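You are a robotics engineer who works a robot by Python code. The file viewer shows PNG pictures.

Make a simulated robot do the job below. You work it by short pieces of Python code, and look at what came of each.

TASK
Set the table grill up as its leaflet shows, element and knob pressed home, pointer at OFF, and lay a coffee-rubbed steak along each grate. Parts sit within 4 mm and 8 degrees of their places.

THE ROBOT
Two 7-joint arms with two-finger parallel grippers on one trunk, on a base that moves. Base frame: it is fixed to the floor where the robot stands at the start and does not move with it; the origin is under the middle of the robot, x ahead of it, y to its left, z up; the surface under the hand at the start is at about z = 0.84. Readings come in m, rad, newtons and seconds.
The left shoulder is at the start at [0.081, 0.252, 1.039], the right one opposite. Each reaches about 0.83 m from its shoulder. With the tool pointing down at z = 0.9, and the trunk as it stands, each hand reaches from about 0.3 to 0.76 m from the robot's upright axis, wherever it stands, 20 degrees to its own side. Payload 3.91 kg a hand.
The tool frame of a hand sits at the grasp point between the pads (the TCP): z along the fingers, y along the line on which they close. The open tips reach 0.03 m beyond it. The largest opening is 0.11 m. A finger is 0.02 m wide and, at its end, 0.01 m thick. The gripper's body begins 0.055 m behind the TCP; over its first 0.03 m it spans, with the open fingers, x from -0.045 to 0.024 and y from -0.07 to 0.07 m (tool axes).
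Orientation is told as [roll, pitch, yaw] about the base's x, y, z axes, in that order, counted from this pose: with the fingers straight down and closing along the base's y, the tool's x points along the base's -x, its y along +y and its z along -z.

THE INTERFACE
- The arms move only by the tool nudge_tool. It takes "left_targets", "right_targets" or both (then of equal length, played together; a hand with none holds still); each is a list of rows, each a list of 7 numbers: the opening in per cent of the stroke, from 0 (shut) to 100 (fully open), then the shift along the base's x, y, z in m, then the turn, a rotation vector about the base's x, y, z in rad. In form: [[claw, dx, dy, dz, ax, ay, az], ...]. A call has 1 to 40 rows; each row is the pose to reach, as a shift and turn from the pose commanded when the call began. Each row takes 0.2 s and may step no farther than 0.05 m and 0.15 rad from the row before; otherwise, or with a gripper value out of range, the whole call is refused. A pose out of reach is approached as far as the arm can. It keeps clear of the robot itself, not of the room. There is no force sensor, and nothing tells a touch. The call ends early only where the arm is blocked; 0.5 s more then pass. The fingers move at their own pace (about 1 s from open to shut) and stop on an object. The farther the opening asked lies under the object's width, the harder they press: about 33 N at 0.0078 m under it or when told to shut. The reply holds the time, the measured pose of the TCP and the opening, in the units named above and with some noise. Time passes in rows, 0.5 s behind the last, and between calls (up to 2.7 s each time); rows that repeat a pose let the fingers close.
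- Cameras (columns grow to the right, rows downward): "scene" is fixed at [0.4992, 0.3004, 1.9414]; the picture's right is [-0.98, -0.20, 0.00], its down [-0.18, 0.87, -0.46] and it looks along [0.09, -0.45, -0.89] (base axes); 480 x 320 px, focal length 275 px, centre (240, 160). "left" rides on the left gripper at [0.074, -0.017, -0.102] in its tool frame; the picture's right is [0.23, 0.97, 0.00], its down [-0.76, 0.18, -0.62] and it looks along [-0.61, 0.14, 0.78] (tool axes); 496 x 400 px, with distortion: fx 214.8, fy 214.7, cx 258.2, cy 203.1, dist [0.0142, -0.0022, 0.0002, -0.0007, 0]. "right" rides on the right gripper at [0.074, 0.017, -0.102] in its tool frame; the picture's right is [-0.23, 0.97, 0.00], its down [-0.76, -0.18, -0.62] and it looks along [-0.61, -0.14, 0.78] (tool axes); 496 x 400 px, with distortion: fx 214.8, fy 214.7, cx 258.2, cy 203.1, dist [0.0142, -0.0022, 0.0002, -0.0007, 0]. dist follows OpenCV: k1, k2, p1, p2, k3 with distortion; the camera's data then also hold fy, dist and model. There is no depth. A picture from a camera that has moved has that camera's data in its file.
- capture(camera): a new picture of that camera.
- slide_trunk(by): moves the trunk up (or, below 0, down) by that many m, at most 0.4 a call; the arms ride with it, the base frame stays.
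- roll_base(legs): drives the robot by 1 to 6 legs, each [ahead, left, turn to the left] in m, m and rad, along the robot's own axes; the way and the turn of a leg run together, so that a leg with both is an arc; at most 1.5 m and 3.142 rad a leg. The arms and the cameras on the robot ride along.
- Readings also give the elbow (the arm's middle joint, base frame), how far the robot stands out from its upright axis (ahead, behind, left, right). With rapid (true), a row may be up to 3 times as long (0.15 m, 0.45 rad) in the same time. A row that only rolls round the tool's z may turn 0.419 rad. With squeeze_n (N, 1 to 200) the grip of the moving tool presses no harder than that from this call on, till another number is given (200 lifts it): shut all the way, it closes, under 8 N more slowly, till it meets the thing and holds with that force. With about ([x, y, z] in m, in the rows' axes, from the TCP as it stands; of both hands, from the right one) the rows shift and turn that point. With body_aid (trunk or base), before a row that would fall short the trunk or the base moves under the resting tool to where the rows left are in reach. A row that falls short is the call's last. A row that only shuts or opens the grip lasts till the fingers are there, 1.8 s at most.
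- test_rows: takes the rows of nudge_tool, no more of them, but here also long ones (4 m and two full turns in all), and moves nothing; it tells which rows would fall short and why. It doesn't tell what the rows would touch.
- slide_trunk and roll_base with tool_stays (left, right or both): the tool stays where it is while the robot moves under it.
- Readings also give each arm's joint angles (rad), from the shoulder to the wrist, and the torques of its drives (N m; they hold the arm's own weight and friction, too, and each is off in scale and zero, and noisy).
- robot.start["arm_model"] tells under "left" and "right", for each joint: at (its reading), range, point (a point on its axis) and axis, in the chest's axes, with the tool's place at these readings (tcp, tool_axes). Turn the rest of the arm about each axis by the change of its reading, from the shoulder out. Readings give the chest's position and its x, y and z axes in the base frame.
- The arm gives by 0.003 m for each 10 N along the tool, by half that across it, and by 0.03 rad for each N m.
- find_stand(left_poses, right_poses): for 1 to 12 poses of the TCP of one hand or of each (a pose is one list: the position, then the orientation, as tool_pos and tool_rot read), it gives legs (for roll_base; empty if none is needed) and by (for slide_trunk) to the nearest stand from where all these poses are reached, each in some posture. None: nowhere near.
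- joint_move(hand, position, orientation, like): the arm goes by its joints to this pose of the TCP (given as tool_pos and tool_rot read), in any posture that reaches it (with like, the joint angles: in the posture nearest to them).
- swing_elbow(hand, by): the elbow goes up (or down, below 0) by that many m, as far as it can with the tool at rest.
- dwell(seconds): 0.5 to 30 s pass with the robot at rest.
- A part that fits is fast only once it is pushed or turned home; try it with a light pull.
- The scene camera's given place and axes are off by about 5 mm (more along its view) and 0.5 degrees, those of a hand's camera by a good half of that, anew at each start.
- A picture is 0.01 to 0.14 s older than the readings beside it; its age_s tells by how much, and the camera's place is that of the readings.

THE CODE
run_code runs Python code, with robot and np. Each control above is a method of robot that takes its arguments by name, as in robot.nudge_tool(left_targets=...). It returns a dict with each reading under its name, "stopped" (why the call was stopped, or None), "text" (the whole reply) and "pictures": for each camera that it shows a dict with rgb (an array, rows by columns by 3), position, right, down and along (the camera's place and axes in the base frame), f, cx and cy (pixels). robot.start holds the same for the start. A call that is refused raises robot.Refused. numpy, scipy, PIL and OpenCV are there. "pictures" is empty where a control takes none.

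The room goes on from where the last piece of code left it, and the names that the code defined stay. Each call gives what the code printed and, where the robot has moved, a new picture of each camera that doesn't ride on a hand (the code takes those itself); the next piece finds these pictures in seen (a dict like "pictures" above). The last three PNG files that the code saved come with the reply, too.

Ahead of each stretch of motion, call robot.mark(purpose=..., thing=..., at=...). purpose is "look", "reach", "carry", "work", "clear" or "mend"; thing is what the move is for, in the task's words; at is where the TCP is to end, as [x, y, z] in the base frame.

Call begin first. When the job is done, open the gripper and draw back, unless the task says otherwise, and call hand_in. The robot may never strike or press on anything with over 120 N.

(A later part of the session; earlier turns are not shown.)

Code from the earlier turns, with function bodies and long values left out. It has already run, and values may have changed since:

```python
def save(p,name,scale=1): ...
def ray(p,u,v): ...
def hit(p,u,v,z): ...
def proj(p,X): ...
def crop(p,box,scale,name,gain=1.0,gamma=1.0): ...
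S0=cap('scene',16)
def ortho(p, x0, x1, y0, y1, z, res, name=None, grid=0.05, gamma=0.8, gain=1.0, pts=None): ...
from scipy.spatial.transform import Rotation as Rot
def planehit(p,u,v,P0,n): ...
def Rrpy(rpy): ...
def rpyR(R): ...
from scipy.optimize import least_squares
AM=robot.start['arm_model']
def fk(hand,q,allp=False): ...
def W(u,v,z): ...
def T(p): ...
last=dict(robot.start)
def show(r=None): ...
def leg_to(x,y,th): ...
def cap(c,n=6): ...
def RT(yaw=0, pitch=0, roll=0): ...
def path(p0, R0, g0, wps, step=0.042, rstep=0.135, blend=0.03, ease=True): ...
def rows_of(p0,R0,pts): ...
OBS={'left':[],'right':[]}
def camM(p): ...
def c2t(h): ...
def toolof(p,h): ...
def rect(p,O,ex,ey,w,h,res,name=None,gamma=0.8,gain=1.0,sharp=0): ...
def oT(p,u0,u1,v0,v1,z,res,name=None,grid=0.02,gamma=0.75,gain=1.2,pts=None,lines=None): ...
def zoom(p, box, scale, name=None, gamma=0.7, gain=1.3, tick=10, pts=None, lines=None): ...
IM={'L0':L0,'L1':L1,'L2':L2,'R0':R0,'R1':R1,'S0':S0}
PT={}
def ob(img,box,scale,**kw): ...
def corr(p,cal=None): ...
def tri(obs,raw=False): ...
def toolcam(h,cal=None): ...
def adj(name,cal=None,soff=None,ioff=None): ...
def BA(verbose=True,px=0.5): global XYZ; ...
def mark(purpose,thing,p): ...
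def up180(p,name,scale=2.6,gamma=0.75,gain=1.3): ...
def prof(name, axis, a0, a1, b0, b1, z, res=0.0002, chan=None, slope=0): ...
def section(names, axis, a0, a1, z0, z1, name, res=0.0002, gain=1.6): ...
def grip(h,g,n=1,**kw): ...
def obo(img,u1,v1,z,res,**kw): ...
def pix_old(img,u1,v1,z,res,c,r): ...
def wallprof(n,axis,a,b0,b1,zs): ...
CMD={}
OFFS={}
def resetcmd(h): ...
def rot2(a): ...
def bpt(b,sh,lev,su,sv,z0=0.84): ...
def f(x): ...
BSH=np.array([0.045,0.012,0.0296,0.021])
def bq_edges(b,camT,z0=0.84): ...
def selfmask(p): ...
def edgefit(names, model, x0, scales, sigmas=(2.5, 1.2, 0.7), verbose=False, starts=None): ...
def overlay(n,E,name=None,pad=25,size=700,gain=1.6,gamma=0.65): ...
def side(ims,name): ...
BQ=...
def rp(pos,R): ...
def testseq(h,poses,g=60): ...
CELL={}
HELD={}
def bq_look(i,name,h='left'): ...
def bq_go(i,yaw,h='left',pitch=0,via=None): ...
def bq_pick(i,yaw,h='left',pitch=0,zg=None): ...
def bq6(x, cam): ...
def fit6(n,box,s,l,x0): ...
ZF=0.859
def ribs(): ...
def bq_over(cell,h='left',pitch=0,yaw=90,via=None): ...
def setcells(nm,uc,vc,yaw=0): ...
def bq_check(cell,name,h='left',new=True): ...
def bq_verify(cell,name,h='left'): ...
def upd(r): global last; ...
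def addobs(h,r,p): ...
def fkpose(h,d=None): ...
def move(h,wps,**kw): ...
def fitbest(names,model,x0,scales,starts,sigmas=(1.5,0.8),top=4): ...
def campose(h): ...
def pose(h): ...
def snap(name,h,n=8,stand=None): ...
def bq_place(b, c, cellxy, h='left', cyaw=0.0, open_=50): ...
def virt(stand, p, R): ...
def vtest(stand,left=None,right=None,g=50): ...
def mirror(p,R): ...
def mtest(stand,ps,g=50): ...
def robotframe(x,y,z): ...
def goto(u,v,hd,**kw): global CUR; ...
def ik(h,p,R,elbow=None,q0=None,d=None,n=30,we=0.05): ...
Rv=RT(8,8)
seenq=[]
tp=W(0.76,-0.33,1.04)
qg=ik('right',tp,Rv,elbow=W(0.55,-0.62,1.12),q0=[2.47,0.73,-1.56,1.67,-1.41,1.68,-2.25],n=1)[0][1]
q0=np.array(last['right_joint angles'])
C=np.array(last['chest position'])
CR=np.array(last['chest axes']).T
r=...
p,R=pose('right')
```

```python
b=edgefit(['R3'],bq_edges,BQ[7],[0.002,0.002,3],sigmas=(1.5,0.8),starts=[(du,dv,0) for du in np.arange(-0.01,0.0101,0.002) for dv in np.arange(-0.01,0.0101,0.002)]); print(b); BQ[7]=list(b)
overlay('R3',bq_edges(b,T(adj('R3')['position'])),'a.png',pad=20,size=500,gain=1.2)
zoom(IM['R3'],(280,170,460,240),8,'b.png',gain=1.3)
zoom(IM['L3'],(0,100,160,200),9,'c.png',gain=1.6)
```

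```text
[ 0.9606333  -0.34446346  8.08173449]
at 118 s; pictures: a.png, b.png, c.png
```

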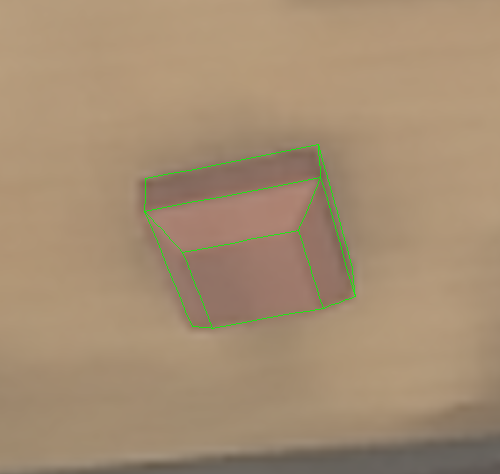

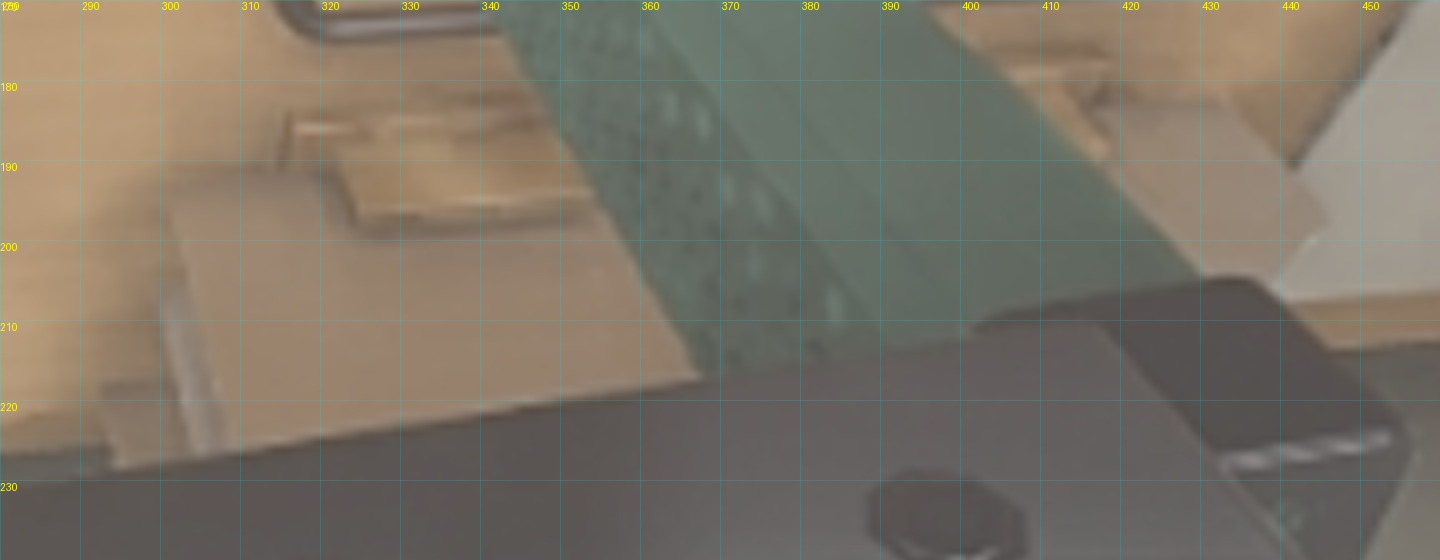

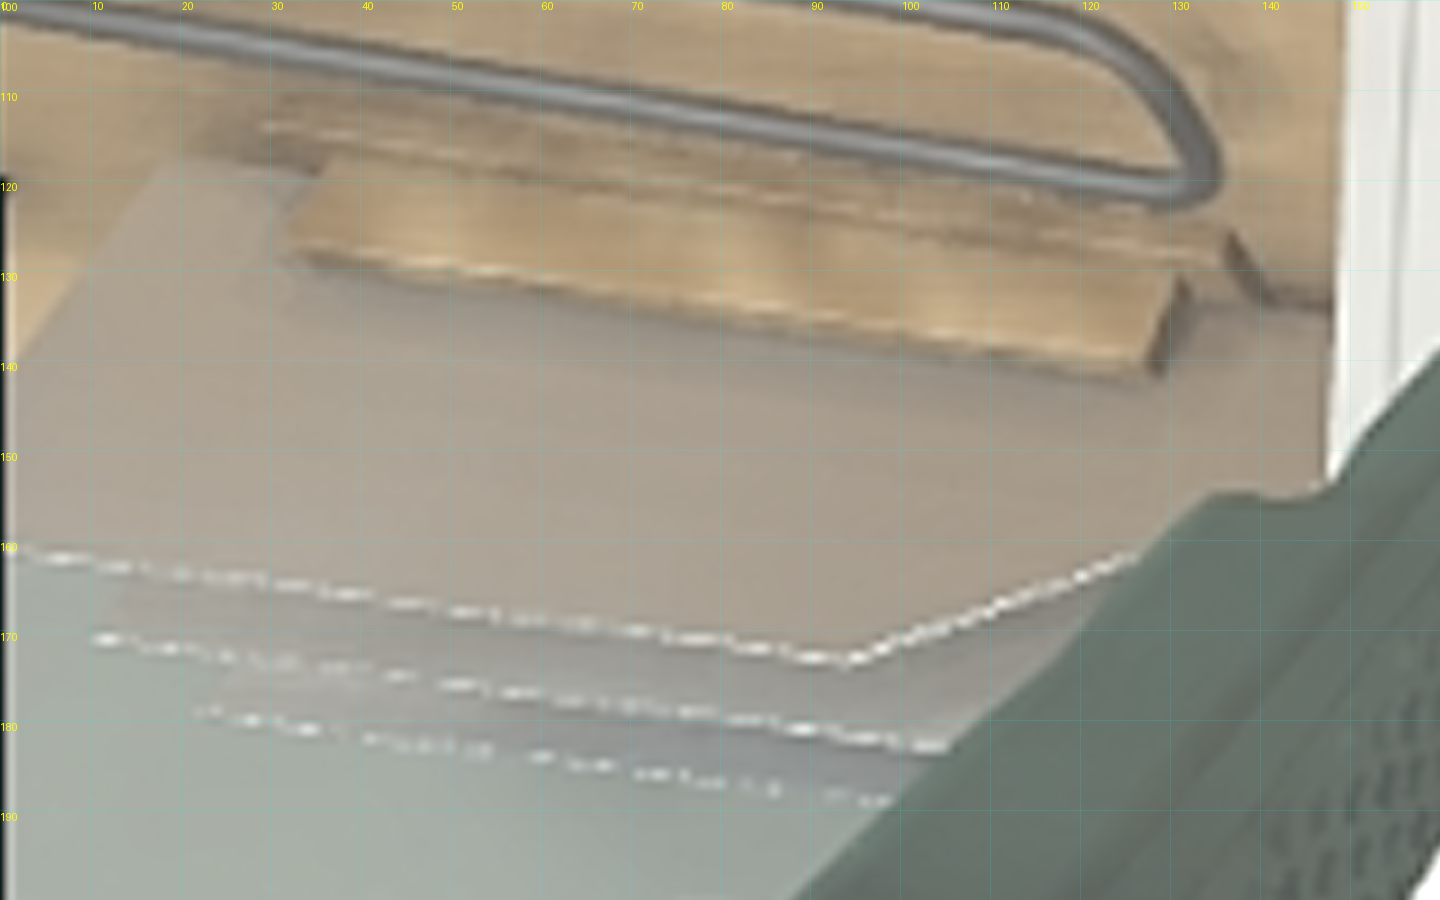

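```python
ob('R3',(280,170),8,s1BR=(165,180),rkR=(355,218),s1BL=(1222,92),s1CL=(1330,218),s3BR=(100,385),s2BR=(160,290))
ob('L3',(0,100),9,s1BR=(168,160),rkR=(283,250),s1TC=(850,662),s2TR=(92,637),s2TC=(945,748),s3TR=(195,710))
for k in ['s1BR','rkR']: X,res=tri(PT[k]); print(k,np.round(T(X),4),res)
for k in ['s1BL','s3BR','s2BR']: print(k,np.round(T(hit(adj('R3'),*PT[k]['R3'],0.845)),4))
zoom(IM['L2'],(0,60,110,160),12,'a.png',gain=1.6)
zoom(S0,(170,70,230,130),18,'b.png',gain=1.4)
for pi in (6,8,10,12):
    Rb=RT(8,pi); gb=W(0.9606,-0.3445,0.846)-Rb[:,2]*0.03; Rp=RT(-90,pi); gp=W(0.607,-0.204,0.865)-Rp[:,2]*0.03
    print(pi,testseq('right',[(gb+W(-0.007,0,0.04),Rb),(gb,Rb),(gb+W(-0.03,0,0.09),Rb),(gp+[0,0,0.07],Rp),(gp,Rp)])[:200])
```

```text
s1BR [ 0.9542 -0.26    0.8482] [0.9, 1.1]
rkR [ 0.9487 -0.2227  0.8695] [0.5, 0.5]
s1BL [ 0.9565 -0.0217  0.845 ]
s3BR [ 1.0288 -0.2726  0.845 ]
s2BR [ 0.9933 -0.2588  0.845 ]
6 every row is in reach
8 every row is in reach
10 every row is in reach
12 every row is in reach
at 118 s; pictures: scene, a.png, b.png
```

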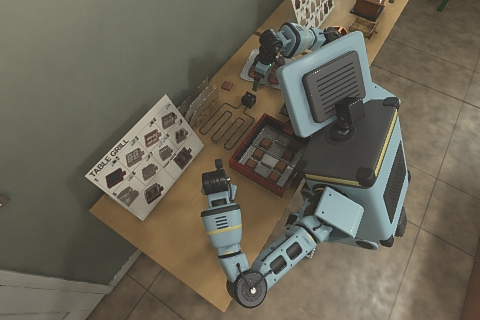

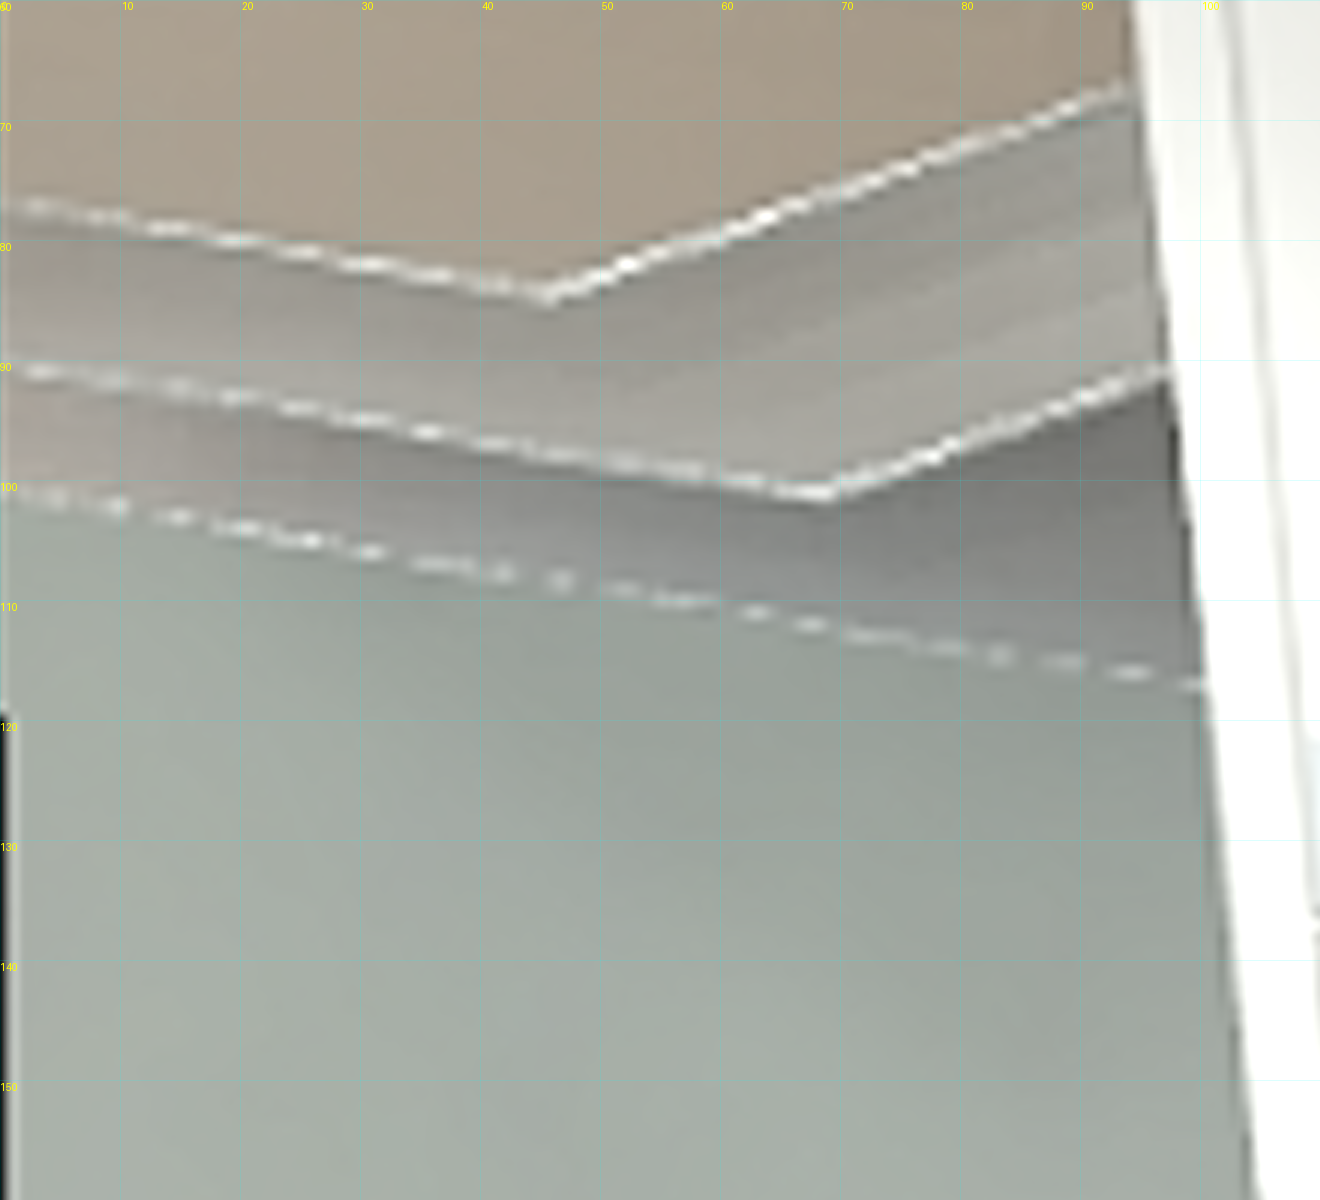

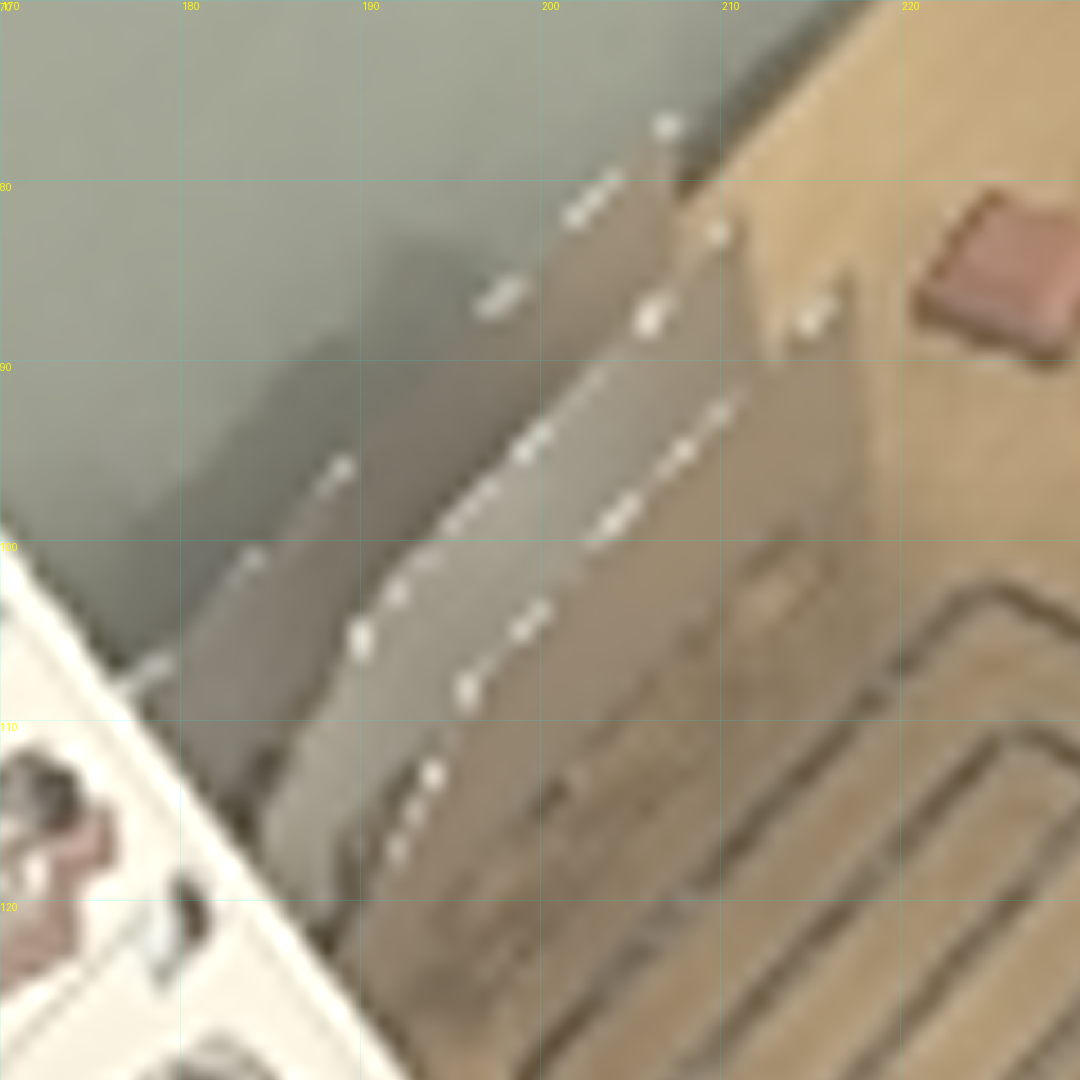

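```python
ob('L2',(0,60),12,s1TC=(545,297),s2TC=(822,495))
ob('S0',(170,70),18,s1TC=(470,680),s2TC=(365,630),s1TR=(848,268),s2TR=(738,205),s3TR=(672,120))
for k in ['s1TC','s2TC','s2TR','s3TR']: X,res=tri(PT[k]); print(k,np.round(T(X),4),res)
PI=8; ZG=0.8757
Rb=RT(BQ[7][2],PI); gb=W(BQ[7][0],BQ[7][1],ZG-0.03)-Rb[:,2]*0.03
move('right',[(gb+W(-0.04,-0.003,0.075),Rb,66),(gb+W(-0.007,0,0.038),Rb,62,0.03)])
bq_look(7,'R4','right'); up180(IM['R4'],'c.png',3)
```

```text
s1TC [ 0.9534 -0.0945  0.9372] [0.3, 0.6, 0.2]
s2TC [ 0.9852 -0.0928  0.9384] [2.2, 1.7, 0.3]
s2TR [ 0.9898 -0.2614  0.937 ] [0.8, 0.2]
s3TR [ 1.024  -0.2761  0.9366] [0.3, 0.1]
right 7 rows t 119.7 T [ 0.9504 -0.3447  0.9149] err mm [0.9 0.4 1.5] off [ 0.3 -0.1  0.9] roterr [-0.21  0.06  0.03] w 0.0677 elbowT [ 0.641 -0.46   1.073] 
   q [2.208, 0.351, -1.524, 0.738, -1.63, 1.532, -2.81] tau [22.28, 0.0, 4.69, 0.6, -0.11, -0.17, 0.03]
   fk-cmd [-0.5  0.  -0.4] read-cmd [-0.2 -0.4  1.4]
briquette 7 [ 0.9641 -0.3465  8.3493] shift mm [ 3.4 -2. ] yaws [np.float64(8.3), np.float64(8.3), np.float64(8.4), np.float64(8.4), np.float64(8.3)]
at 120 s; pictures: scene, a.png, c.png
```

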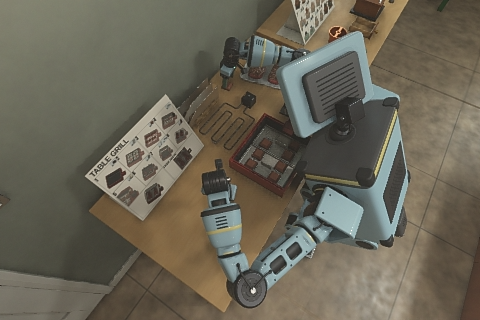

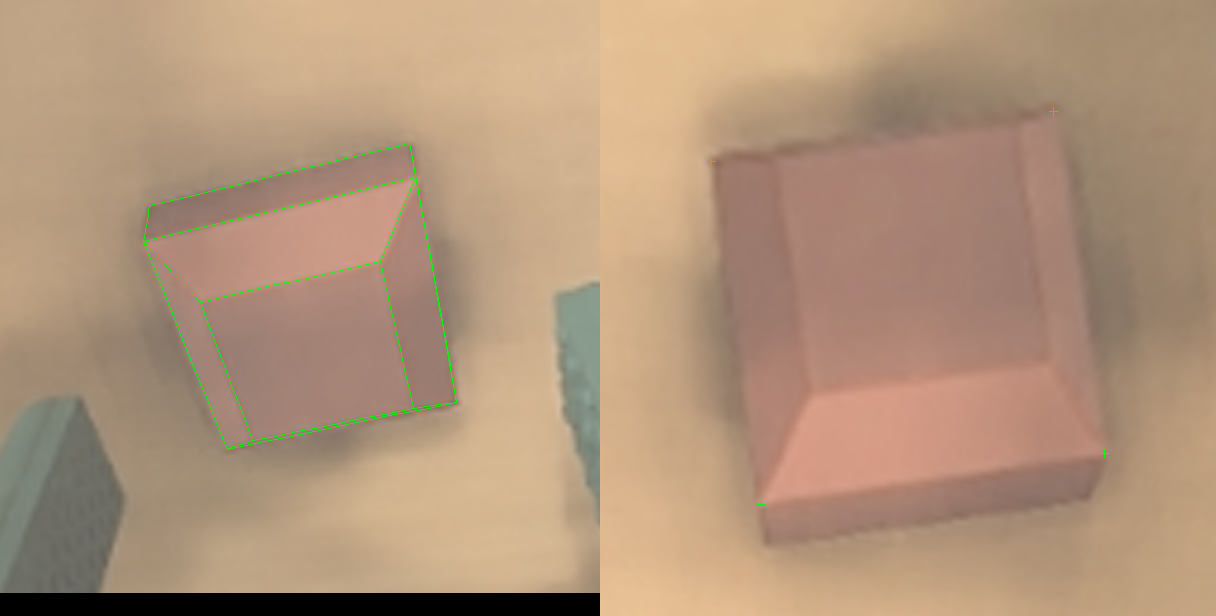

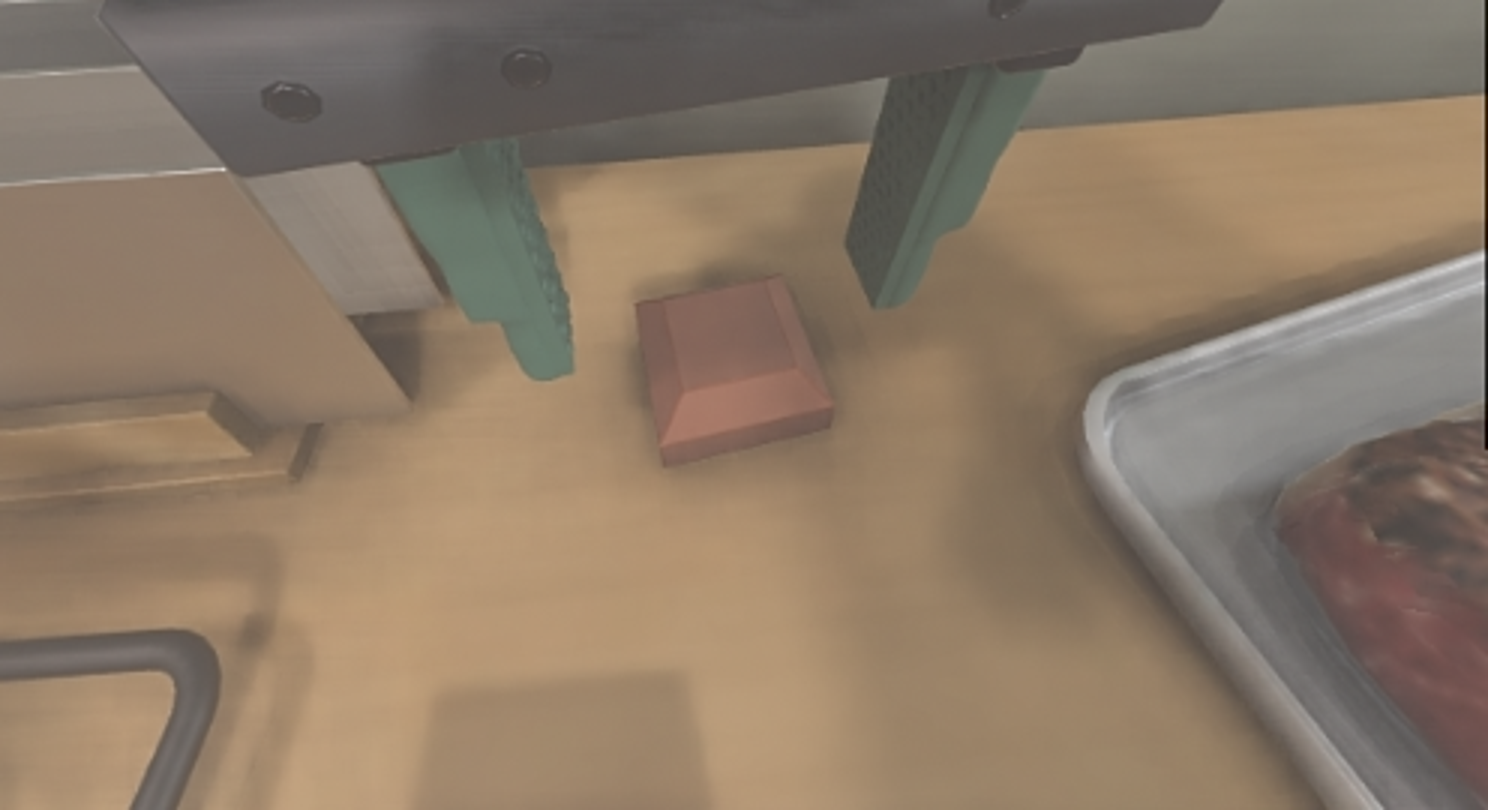

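```python
def addbq(tag,img,b,z0=0.84,keys=((1,-1,1),(1,-1,-1),(2,-1,1),(2,-1,-1),(2,1,1),(2,1,-1))):
    for lev,su,sv in keys: PT.setdefault('%s_%d%+d%+d'%(tag,lev,su,sv),{})[img]=proj(adj(img),bpt(b,BSH,lev,su,sv,z0))
addbq('b7','R3',[0.9606333,-0.34446346,8.08173449]); addbq('b7','R4',BQ[7])
zoom(IM['R2'],(350,0,496,160),7,'a.png',gain=1.3)
zoom(IM['R2'],(140,20,360,160),6.5,'b.png',gain=1.6)
zoom(IM['R0'],(0,10,220,190),6.5,'c.png',gain=1.6)
```

```text
at 120 s; pictures: a.png, b.png, c.png
```

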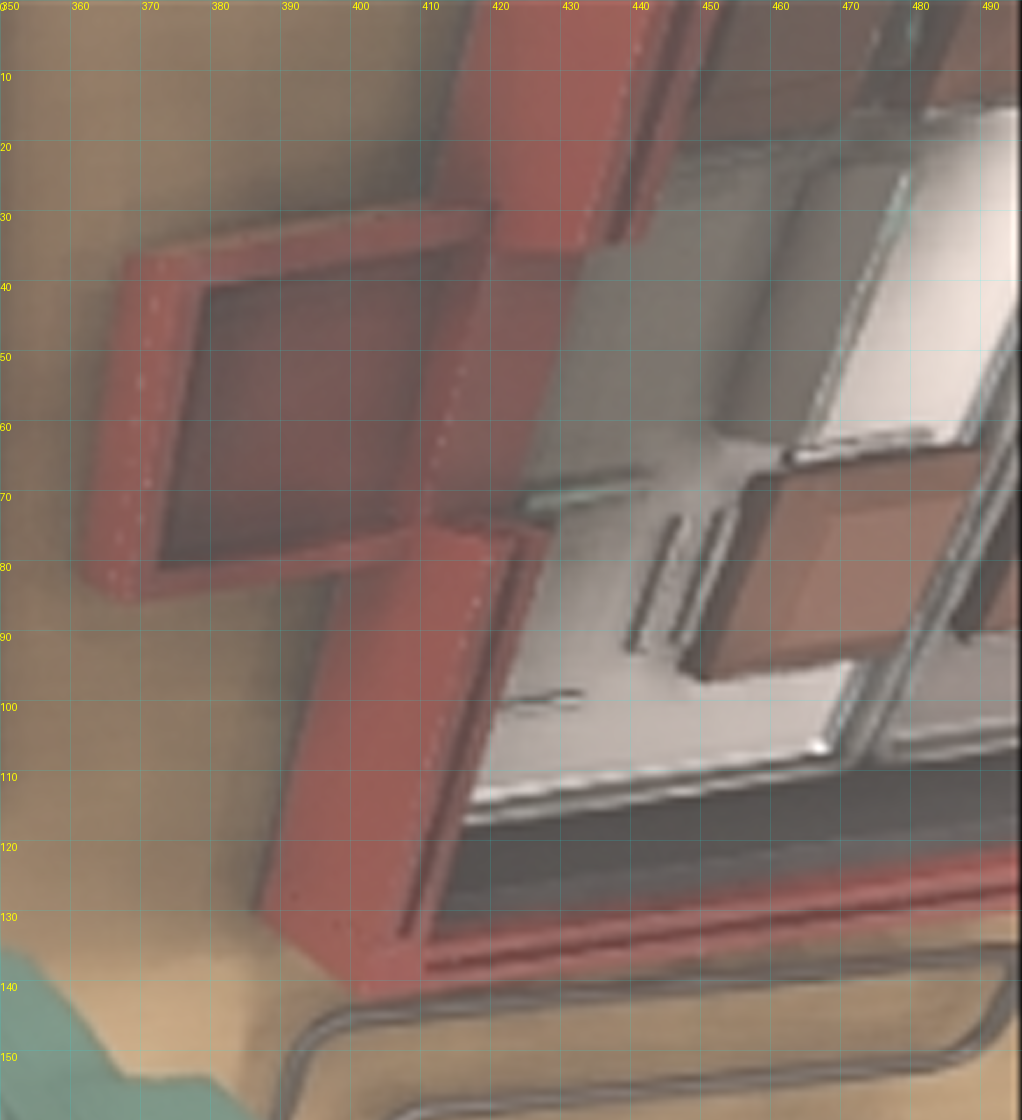

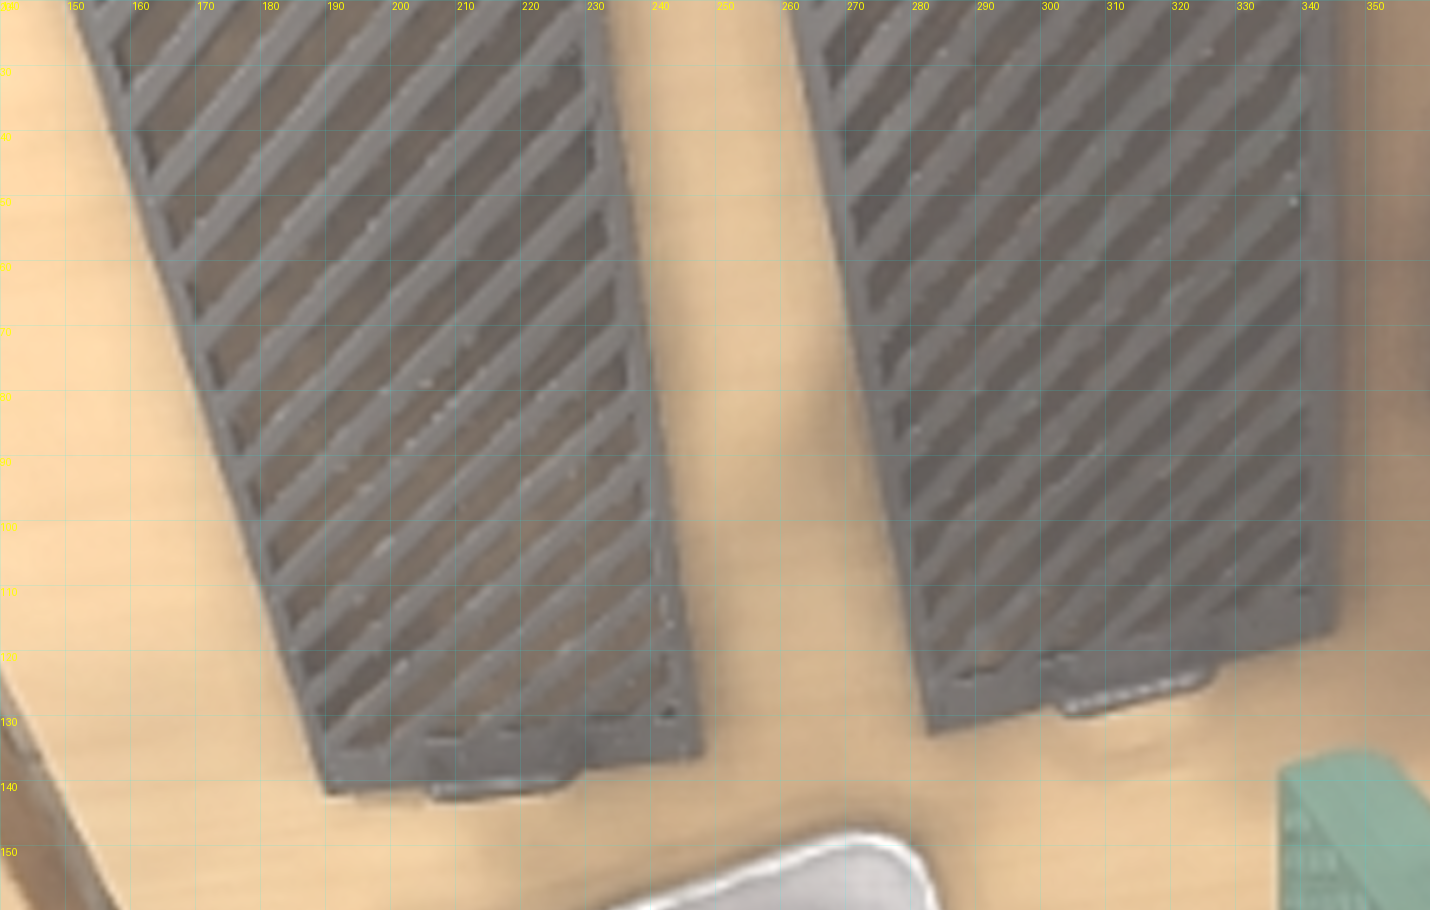

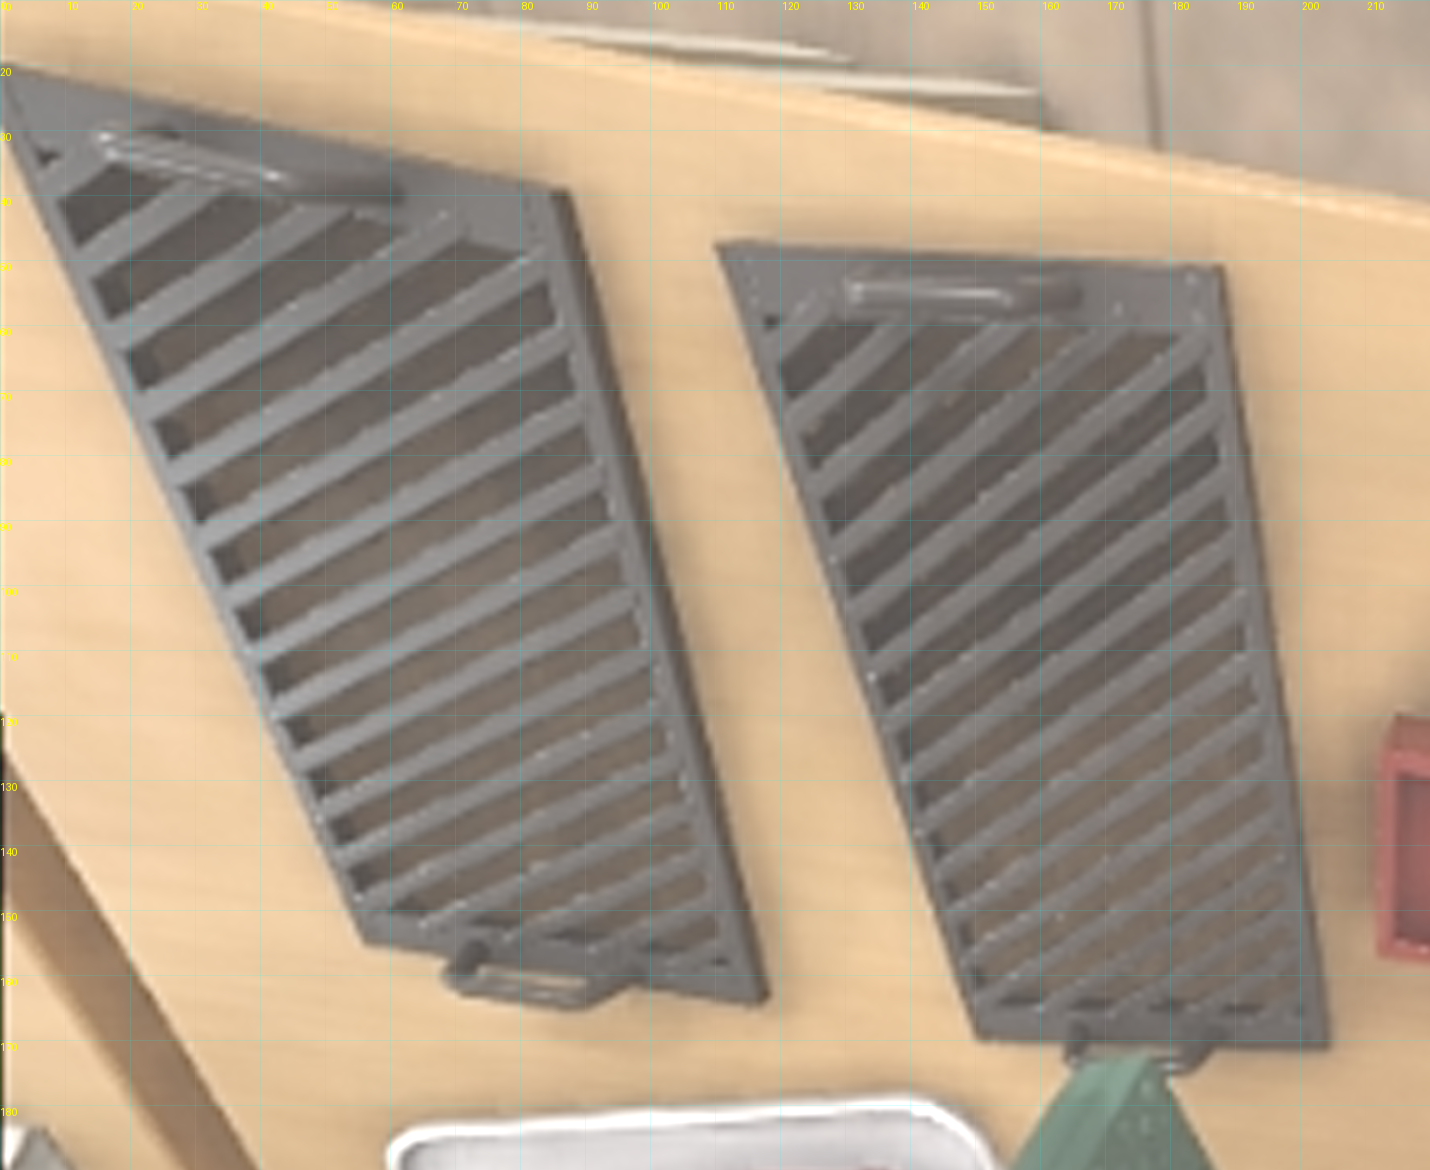

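```python
ob('R2',(350,0),7,piN=(203,287),piF=(156,572),slotRf=(404,938),gtFR=(365,1002),poF=(115,603))
ob('R0',(200,60),6,gtFR=(224,872))
ob('R2',(140,20),6.5,g2FR=(324,795),g2FL=(703,758),g1FR=(929,737),g1FL=(1335,634))
ob('R0',(0,10),6.5,g2FR=(366,944),g2FL=(757,1007),g1FR=(978,1040),g1FL=(1329,1050),g1NR=(715,243),g1NL=(1217,265),g2NL=(548,190))
ob('L7',(40,0),6,g1FL=(324,1047)); ob('L8',(0,0),5,g1FL=(311,997))
def obr(img,u1,v1,z,res,**kw): obo(img,u1,v1,z,res,**kw)
obo('R1',0.70,-0.32,0.851,0.0003,g1FL=(82,184),g1FR=(514,133),g1NR=(603,930),g1NL=(174,984),g2FL=(758,147),g2FR=(1195,163),g2NL=(725,948))
for k in ['s2TC','s1BR','rkR','s1TC','s2TR','s3TR']: PT[k+'_']=PT.pop(k)
SH={k:PT.pop(k) for k in list(PT) if k.startswith(('s1','s2','s3','rk'))}
PT['s1TC']=SH['s1TC_']; PT['s3TR']=SH['s3TR_']
print(c2t('right')[0],len(OBS['right']))
BA(verbose=['b7','g1','g2','gt','pi','slot'])
b=edgefit(['R4'],bq_edges,BQ[7],[0.001,0.001,2],sigmas=(1.2,0.7)); print(b); BQ[7]=list(b)
```

```text
[ 0.07210243  0.01714083 -0.10312139] 8
left [ 0.2 -1.4 -1.  -5.8 -3.  -2. ]
right [ 1.5 -1.6 -0.9 -9.   0.6 -0.7]
scene [ 0.3 -0.2  0.5  0.4  0.5 -1. ]
stands {0: array([-0.1,  1.1,  0.2]), 2: array([-0.7,  1. , -0.1])} a 0.0094 cost 65.4
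slotLn [0.4323 0.032  0.9123] {'L0': 0.1, 'R0': 0.2}
gtFL [0.6885 0.0399 0.9107] {'R0': 0.3, 'L1': 0.4, 'L16': 0.1}
slotRn [ 0.4325 -0.2497  0.9121] {'R0': 0.1, 'R1': 0.0}
slotRf [ 0.6714 -0.2488  0.9134] {'R0': 0.4, 'L1': 0.2, 'R2': 0.2}
slotLf [0.6748 0.0338 0.907 ] {'R0': 0.5, 'L1': 0.3}
piN [ 0.5236 -0.3166  0.8812] {'R0': 0.1, 'R1': 0.3, 'L1': 0.5, 'L7': 0.2, 'R2': 0.2}
piF [ 0.5801 -0.3162  0.8827] {'R0': 0.5, 'R1': 0.6, 'L1': 0.6, 'L7': 0.7, 'L8': 0.3, 'R2': 0.2}
b7_1-1+1 [ 0.9387 -0.3262  0.8475] {'R3': 0.2, 'R4': 0.1}
b7_1-1-1 [ 0.9452 -0.372   0.8479] {'R3': 0.4, 'R4': 0.2}
b7_2-1+1 [ 0.948  -0.3328  0.8564] {'R3': 0.2, 'R4': 0.1}
b7_2-1-1 [ 0.9522 -0.3631  0.8567] {'R3': 0.3, 'R4': 0.1}
b7_2+1+1 [ 0.979  -0.3284  0.8555] {'R3': 0.0, 'R4': 0.0}
b7_2+1-1 [ 0.9835 -0.3588  0.8555] {'R3': 0.2, 'R4': 0.1}
gtFR [ 0.6873 -0.2553  0.9152] {'R2': 0.3, 'R0': 0.5}
g2FR [ 0.6544 -0.6822  0.8471] {'R2': 0.1, 'R0': 0.2, 'R1': 0.5}
g2FL [ 0.6581 -0.5503  0.8501] {'R2': 0.1, 'R0': 0.2, 'R1': 0.2}
g1FR [ 0.6623 -0.4748  0.8485] {'R2': 0.2, 'R0': 0.4, 'R1': 0.5}
g1FL [ 0.6471 -0.3447  0.8501] {'R2': 0.1, 'R0': 0.6, 'L7': 0.1, 'L8': 0.2, 'R1': 0.5}
g1NR [ 0.423  -0.5045  0.8432] {'R0': 0.0, 'R1': 0.0}
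g1NL [ 0.4075 -0.3734  0.8396] {'R0': 0.2, 'R1': 0.3}
g2NL [ 0.4168 -0.5401  0.8491] {'R0': 0.3, 'R1': 0.4}
[ 0.96205522 -0.34561053  7.92783748]
at 120 s; pictures: none, as the robot has not moved
```

```python
BQ[7]=[0.963,-0.346,8.1]
bq_pick(7,BQ[7][2],'right',pitch=PI)
snap('R5','right')
pg,Rg=pose('right'); R=RT(-90,PI); tp=W(*CELL['Rfr'],ZF)-R@HELD['right']; mark('carry','a briquette',tp)
w=[(pg+W(-0.012,-0.002,0.045),Rg,0,0.03),(W(0.90,-0.345,0.965),RT(-5,PI),0),(np.r_[(tp+W(0.01,-0.004,0))[:2],0.962],R,0),(tp+[0,0,0.045],R,0,0.035),(tp+[0,0,0.013],R,0,0.02)]
move('right',w); bb=bq_check('Rfr','R6','right'); up180(IM['R6'],'c.png',3,gain=1.5)
```

```text
right 3 rows t 120.8 T [ 0.9597 -0.3459  0.8755] err mm [0.8 0.6 0.1] off [0.8 0.4 0.5] roterr [-0.05 -0.08 -0.02] w 0.0604 elbowT [ 0.639 -0.448  1.054] 
   q [2.149, 0.316, -1.531, 0.654, -1.642, 1.464, -2.857] tau [22.73, 0.42, 4.52, 0.7, -0.09, -0.17, 0.03]
   fk-cmd [ 0.2 -0.1 -0.1] read-cmd [1.4 0.3 0.9]
right grip 0 w 0.0453 t 121.8 None
in hand [0.0016 0.     0.0355] moved on closing [-0.1 -0.4 -0.2]
right 18 rows t 125.9 T [ 0.6061 -0.2004  0.9079] err mm [-1.3  0.2  0.6] off [-0.9  0.2  0.9] roterr [ 0.1  -0.13  0.09] w 0.0453 elbowT [ 0.631 -0.483  1.108] 
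   q [2.332, 0.415, -1.62, 2.084, -1.388, 1.648, 0.171] tau [15.3, 0.54, 7.0, -0.75, -0.02, 0.07, -0.03]
   fk-cmd [-1.7  0.3  0.3] read-cmd [-1.4 -0.3  1.9]
held briquette predicted [ 0.6062 -0.2037  0.8731] 0.1 seen [ 0.6057 -0.2024  2.7515] cell [ 0.6074 -0.204 ]
at 126 s; pictures: scene, a.png, c.png
```

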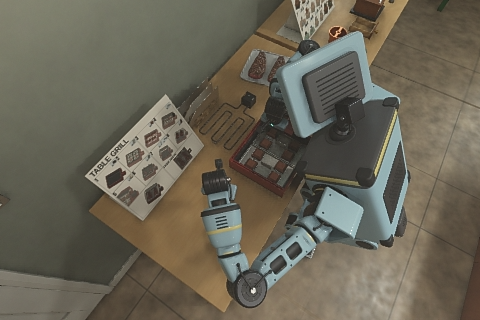

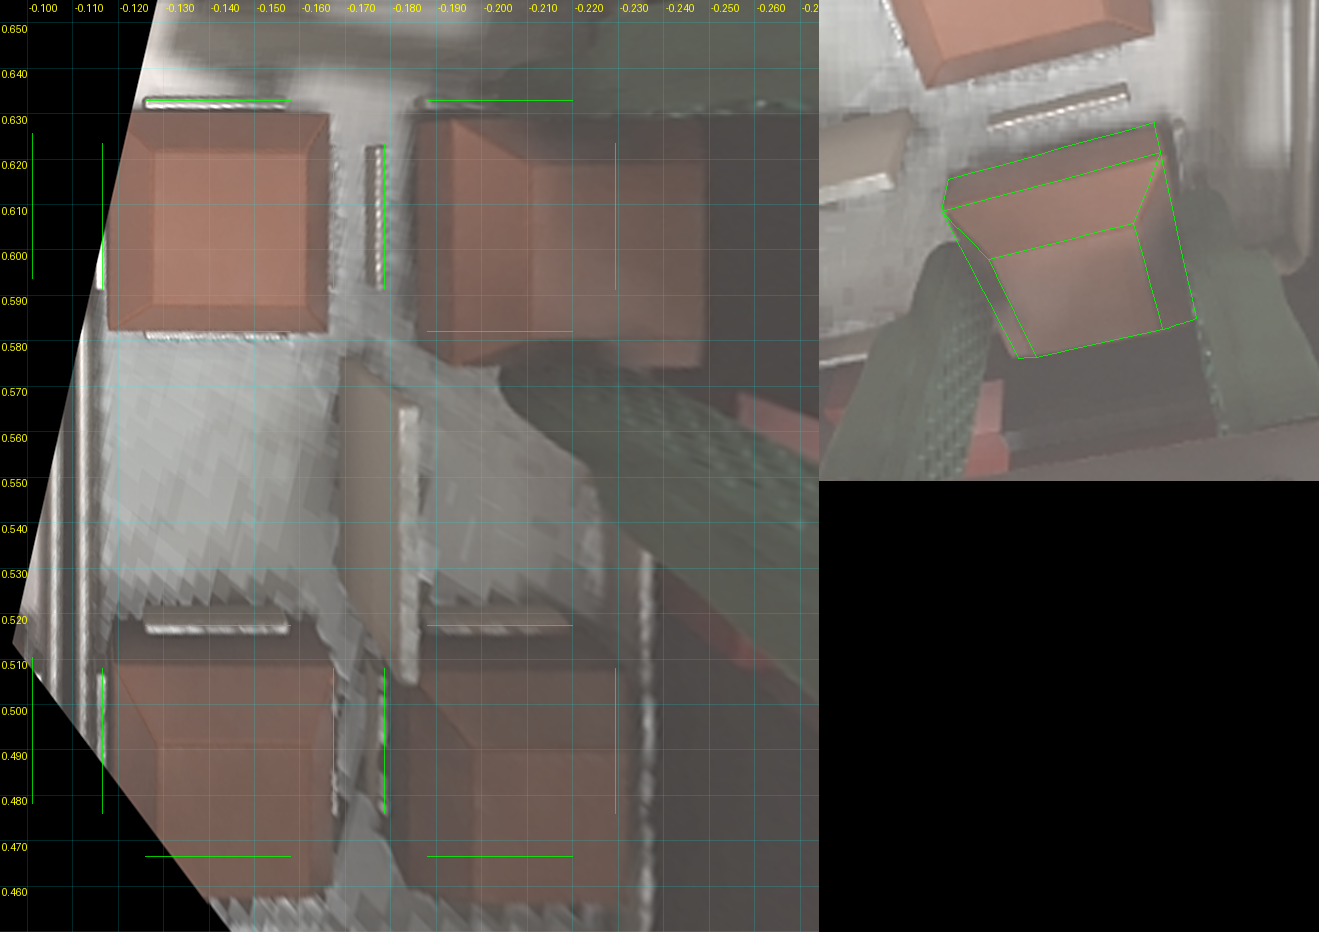

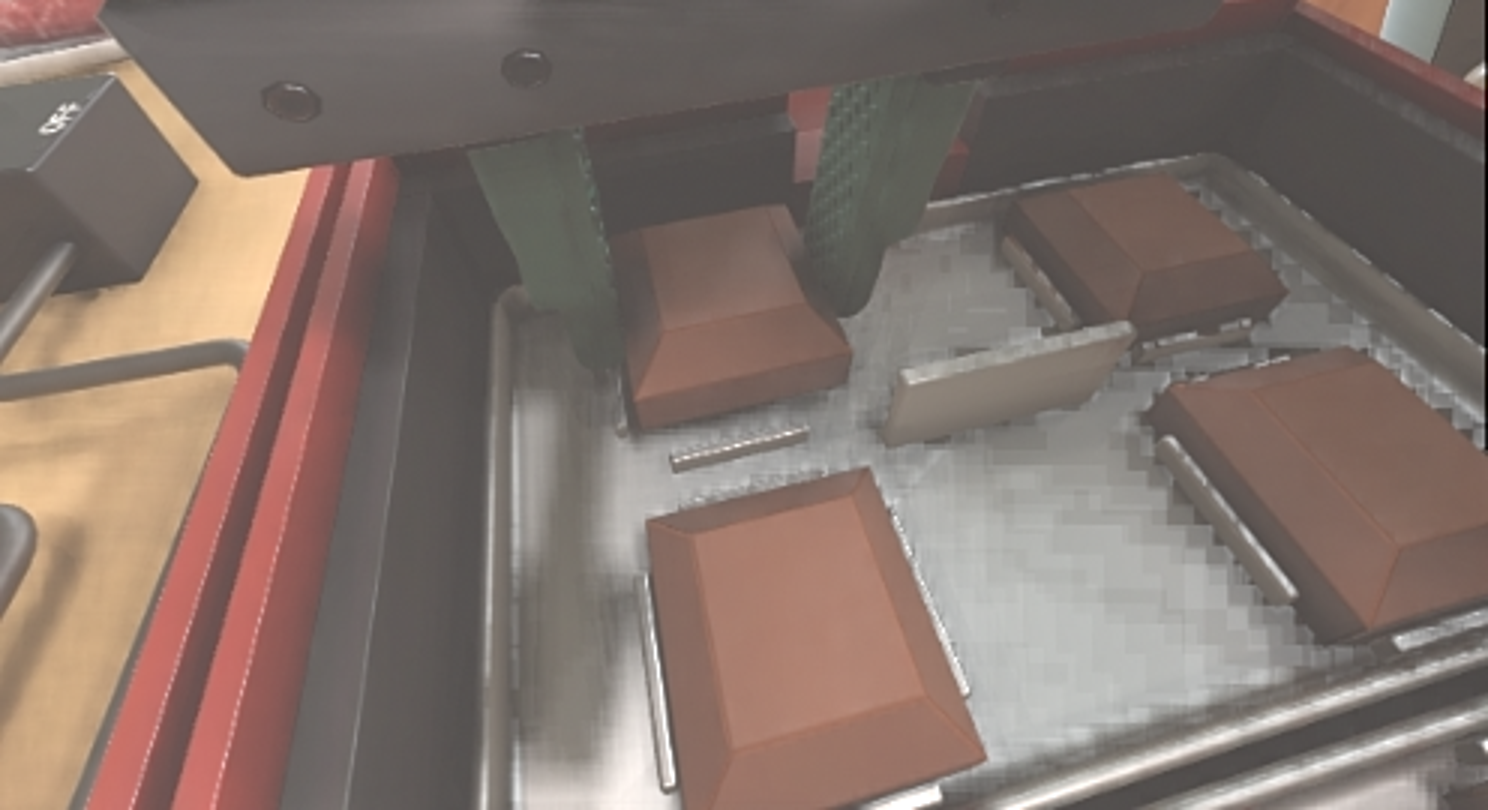

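```python
c=bb[1]
oT(adj('R6'),0.572,0.642,-0.24,-0.17,c[2]+0.012,0.0001,'a.png',grid=0.005,gain=1.8)
x,_=fitbest(['R6'],bq6,[0.4917,-0.2036,ZF,0,0,0],[0.001,0.001,0.002,2,3,3],[(0,0,0,0,0,0),(0,0,0.002,0,5,0),(0,0,0.002,0,-5,0)],sigmas=(1.2,0.7)); print(np.round(_,4))
overlay('R6',bq_edges([0.4917,-0.2036,-0.3],T(adj('R6')['position']),ZF),'b.png',pad=15,size=700,gain=2)
```

```text
[[ 0.4947 -0.2015  0.8617 -0.1502 -2.4081  0.1181]
 [ 0.4935 -0.2022  0.8609 -0.519  -3.0842  0.9636]
 [ 0.4922 -0.2023  0.8621 -1.6183 -6.5436  7.1947]]
at 126 s; pictures: a.png, b.png
```

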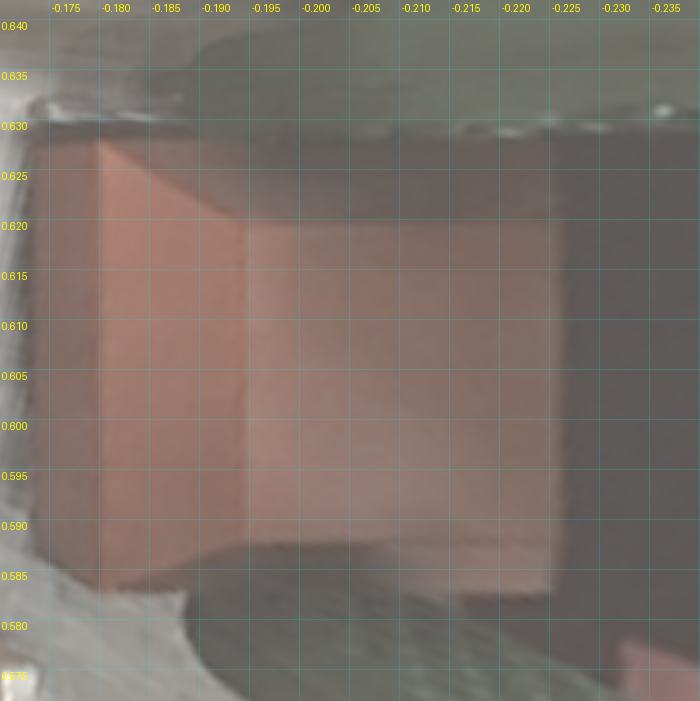

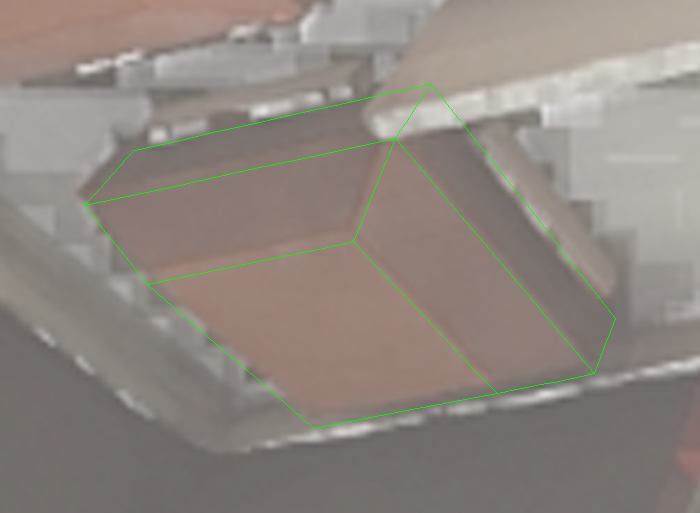

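```python
ok=bq_place([0.6053,-0.2027,0.0],bb[1]+0,[0.6069,-0.2029],'right')
if ok: bq_verify('Rfr','R7','right')
zoom(IM['R3'],(230,85,305,165),12,'a.png',gain=1.6)
zoom(IM['R6'],(420,160,496,260),10,'c.png',gain=1.6)
```

```text
right 3 rows t 126.7 T [ 0.6092 -0.2002  0.8948] err mm [1.4 0.5 0.7] off [0.5 0.6 1.6] roterr [-0.05  0.07  0.02] w 0.0453 elbowT [ 0.63  -0.483  1.103] 
   q [2.309, 0.415, -1.637, 2.079, -1.417, 1.634, 0.166] tau [14.59, 0.16, 6.9, -0.76, 0.01, 0.01, -0.04]
   fk-cmd [-0.8  0.7  1.9] read-cmd [-0.8  0.1  0.9]
right grip 50 w 0.055 t 127.6 None
placed Rfr [ 0.6093 -0.2026  0.861   0.8938 -4.7459 -1.5652] flat fit [ 0.6088 -0.2025 -0.0121] off mm [1.4 1.5]
at 128 s; pictures: scene, b.png, a.png, c.png
```

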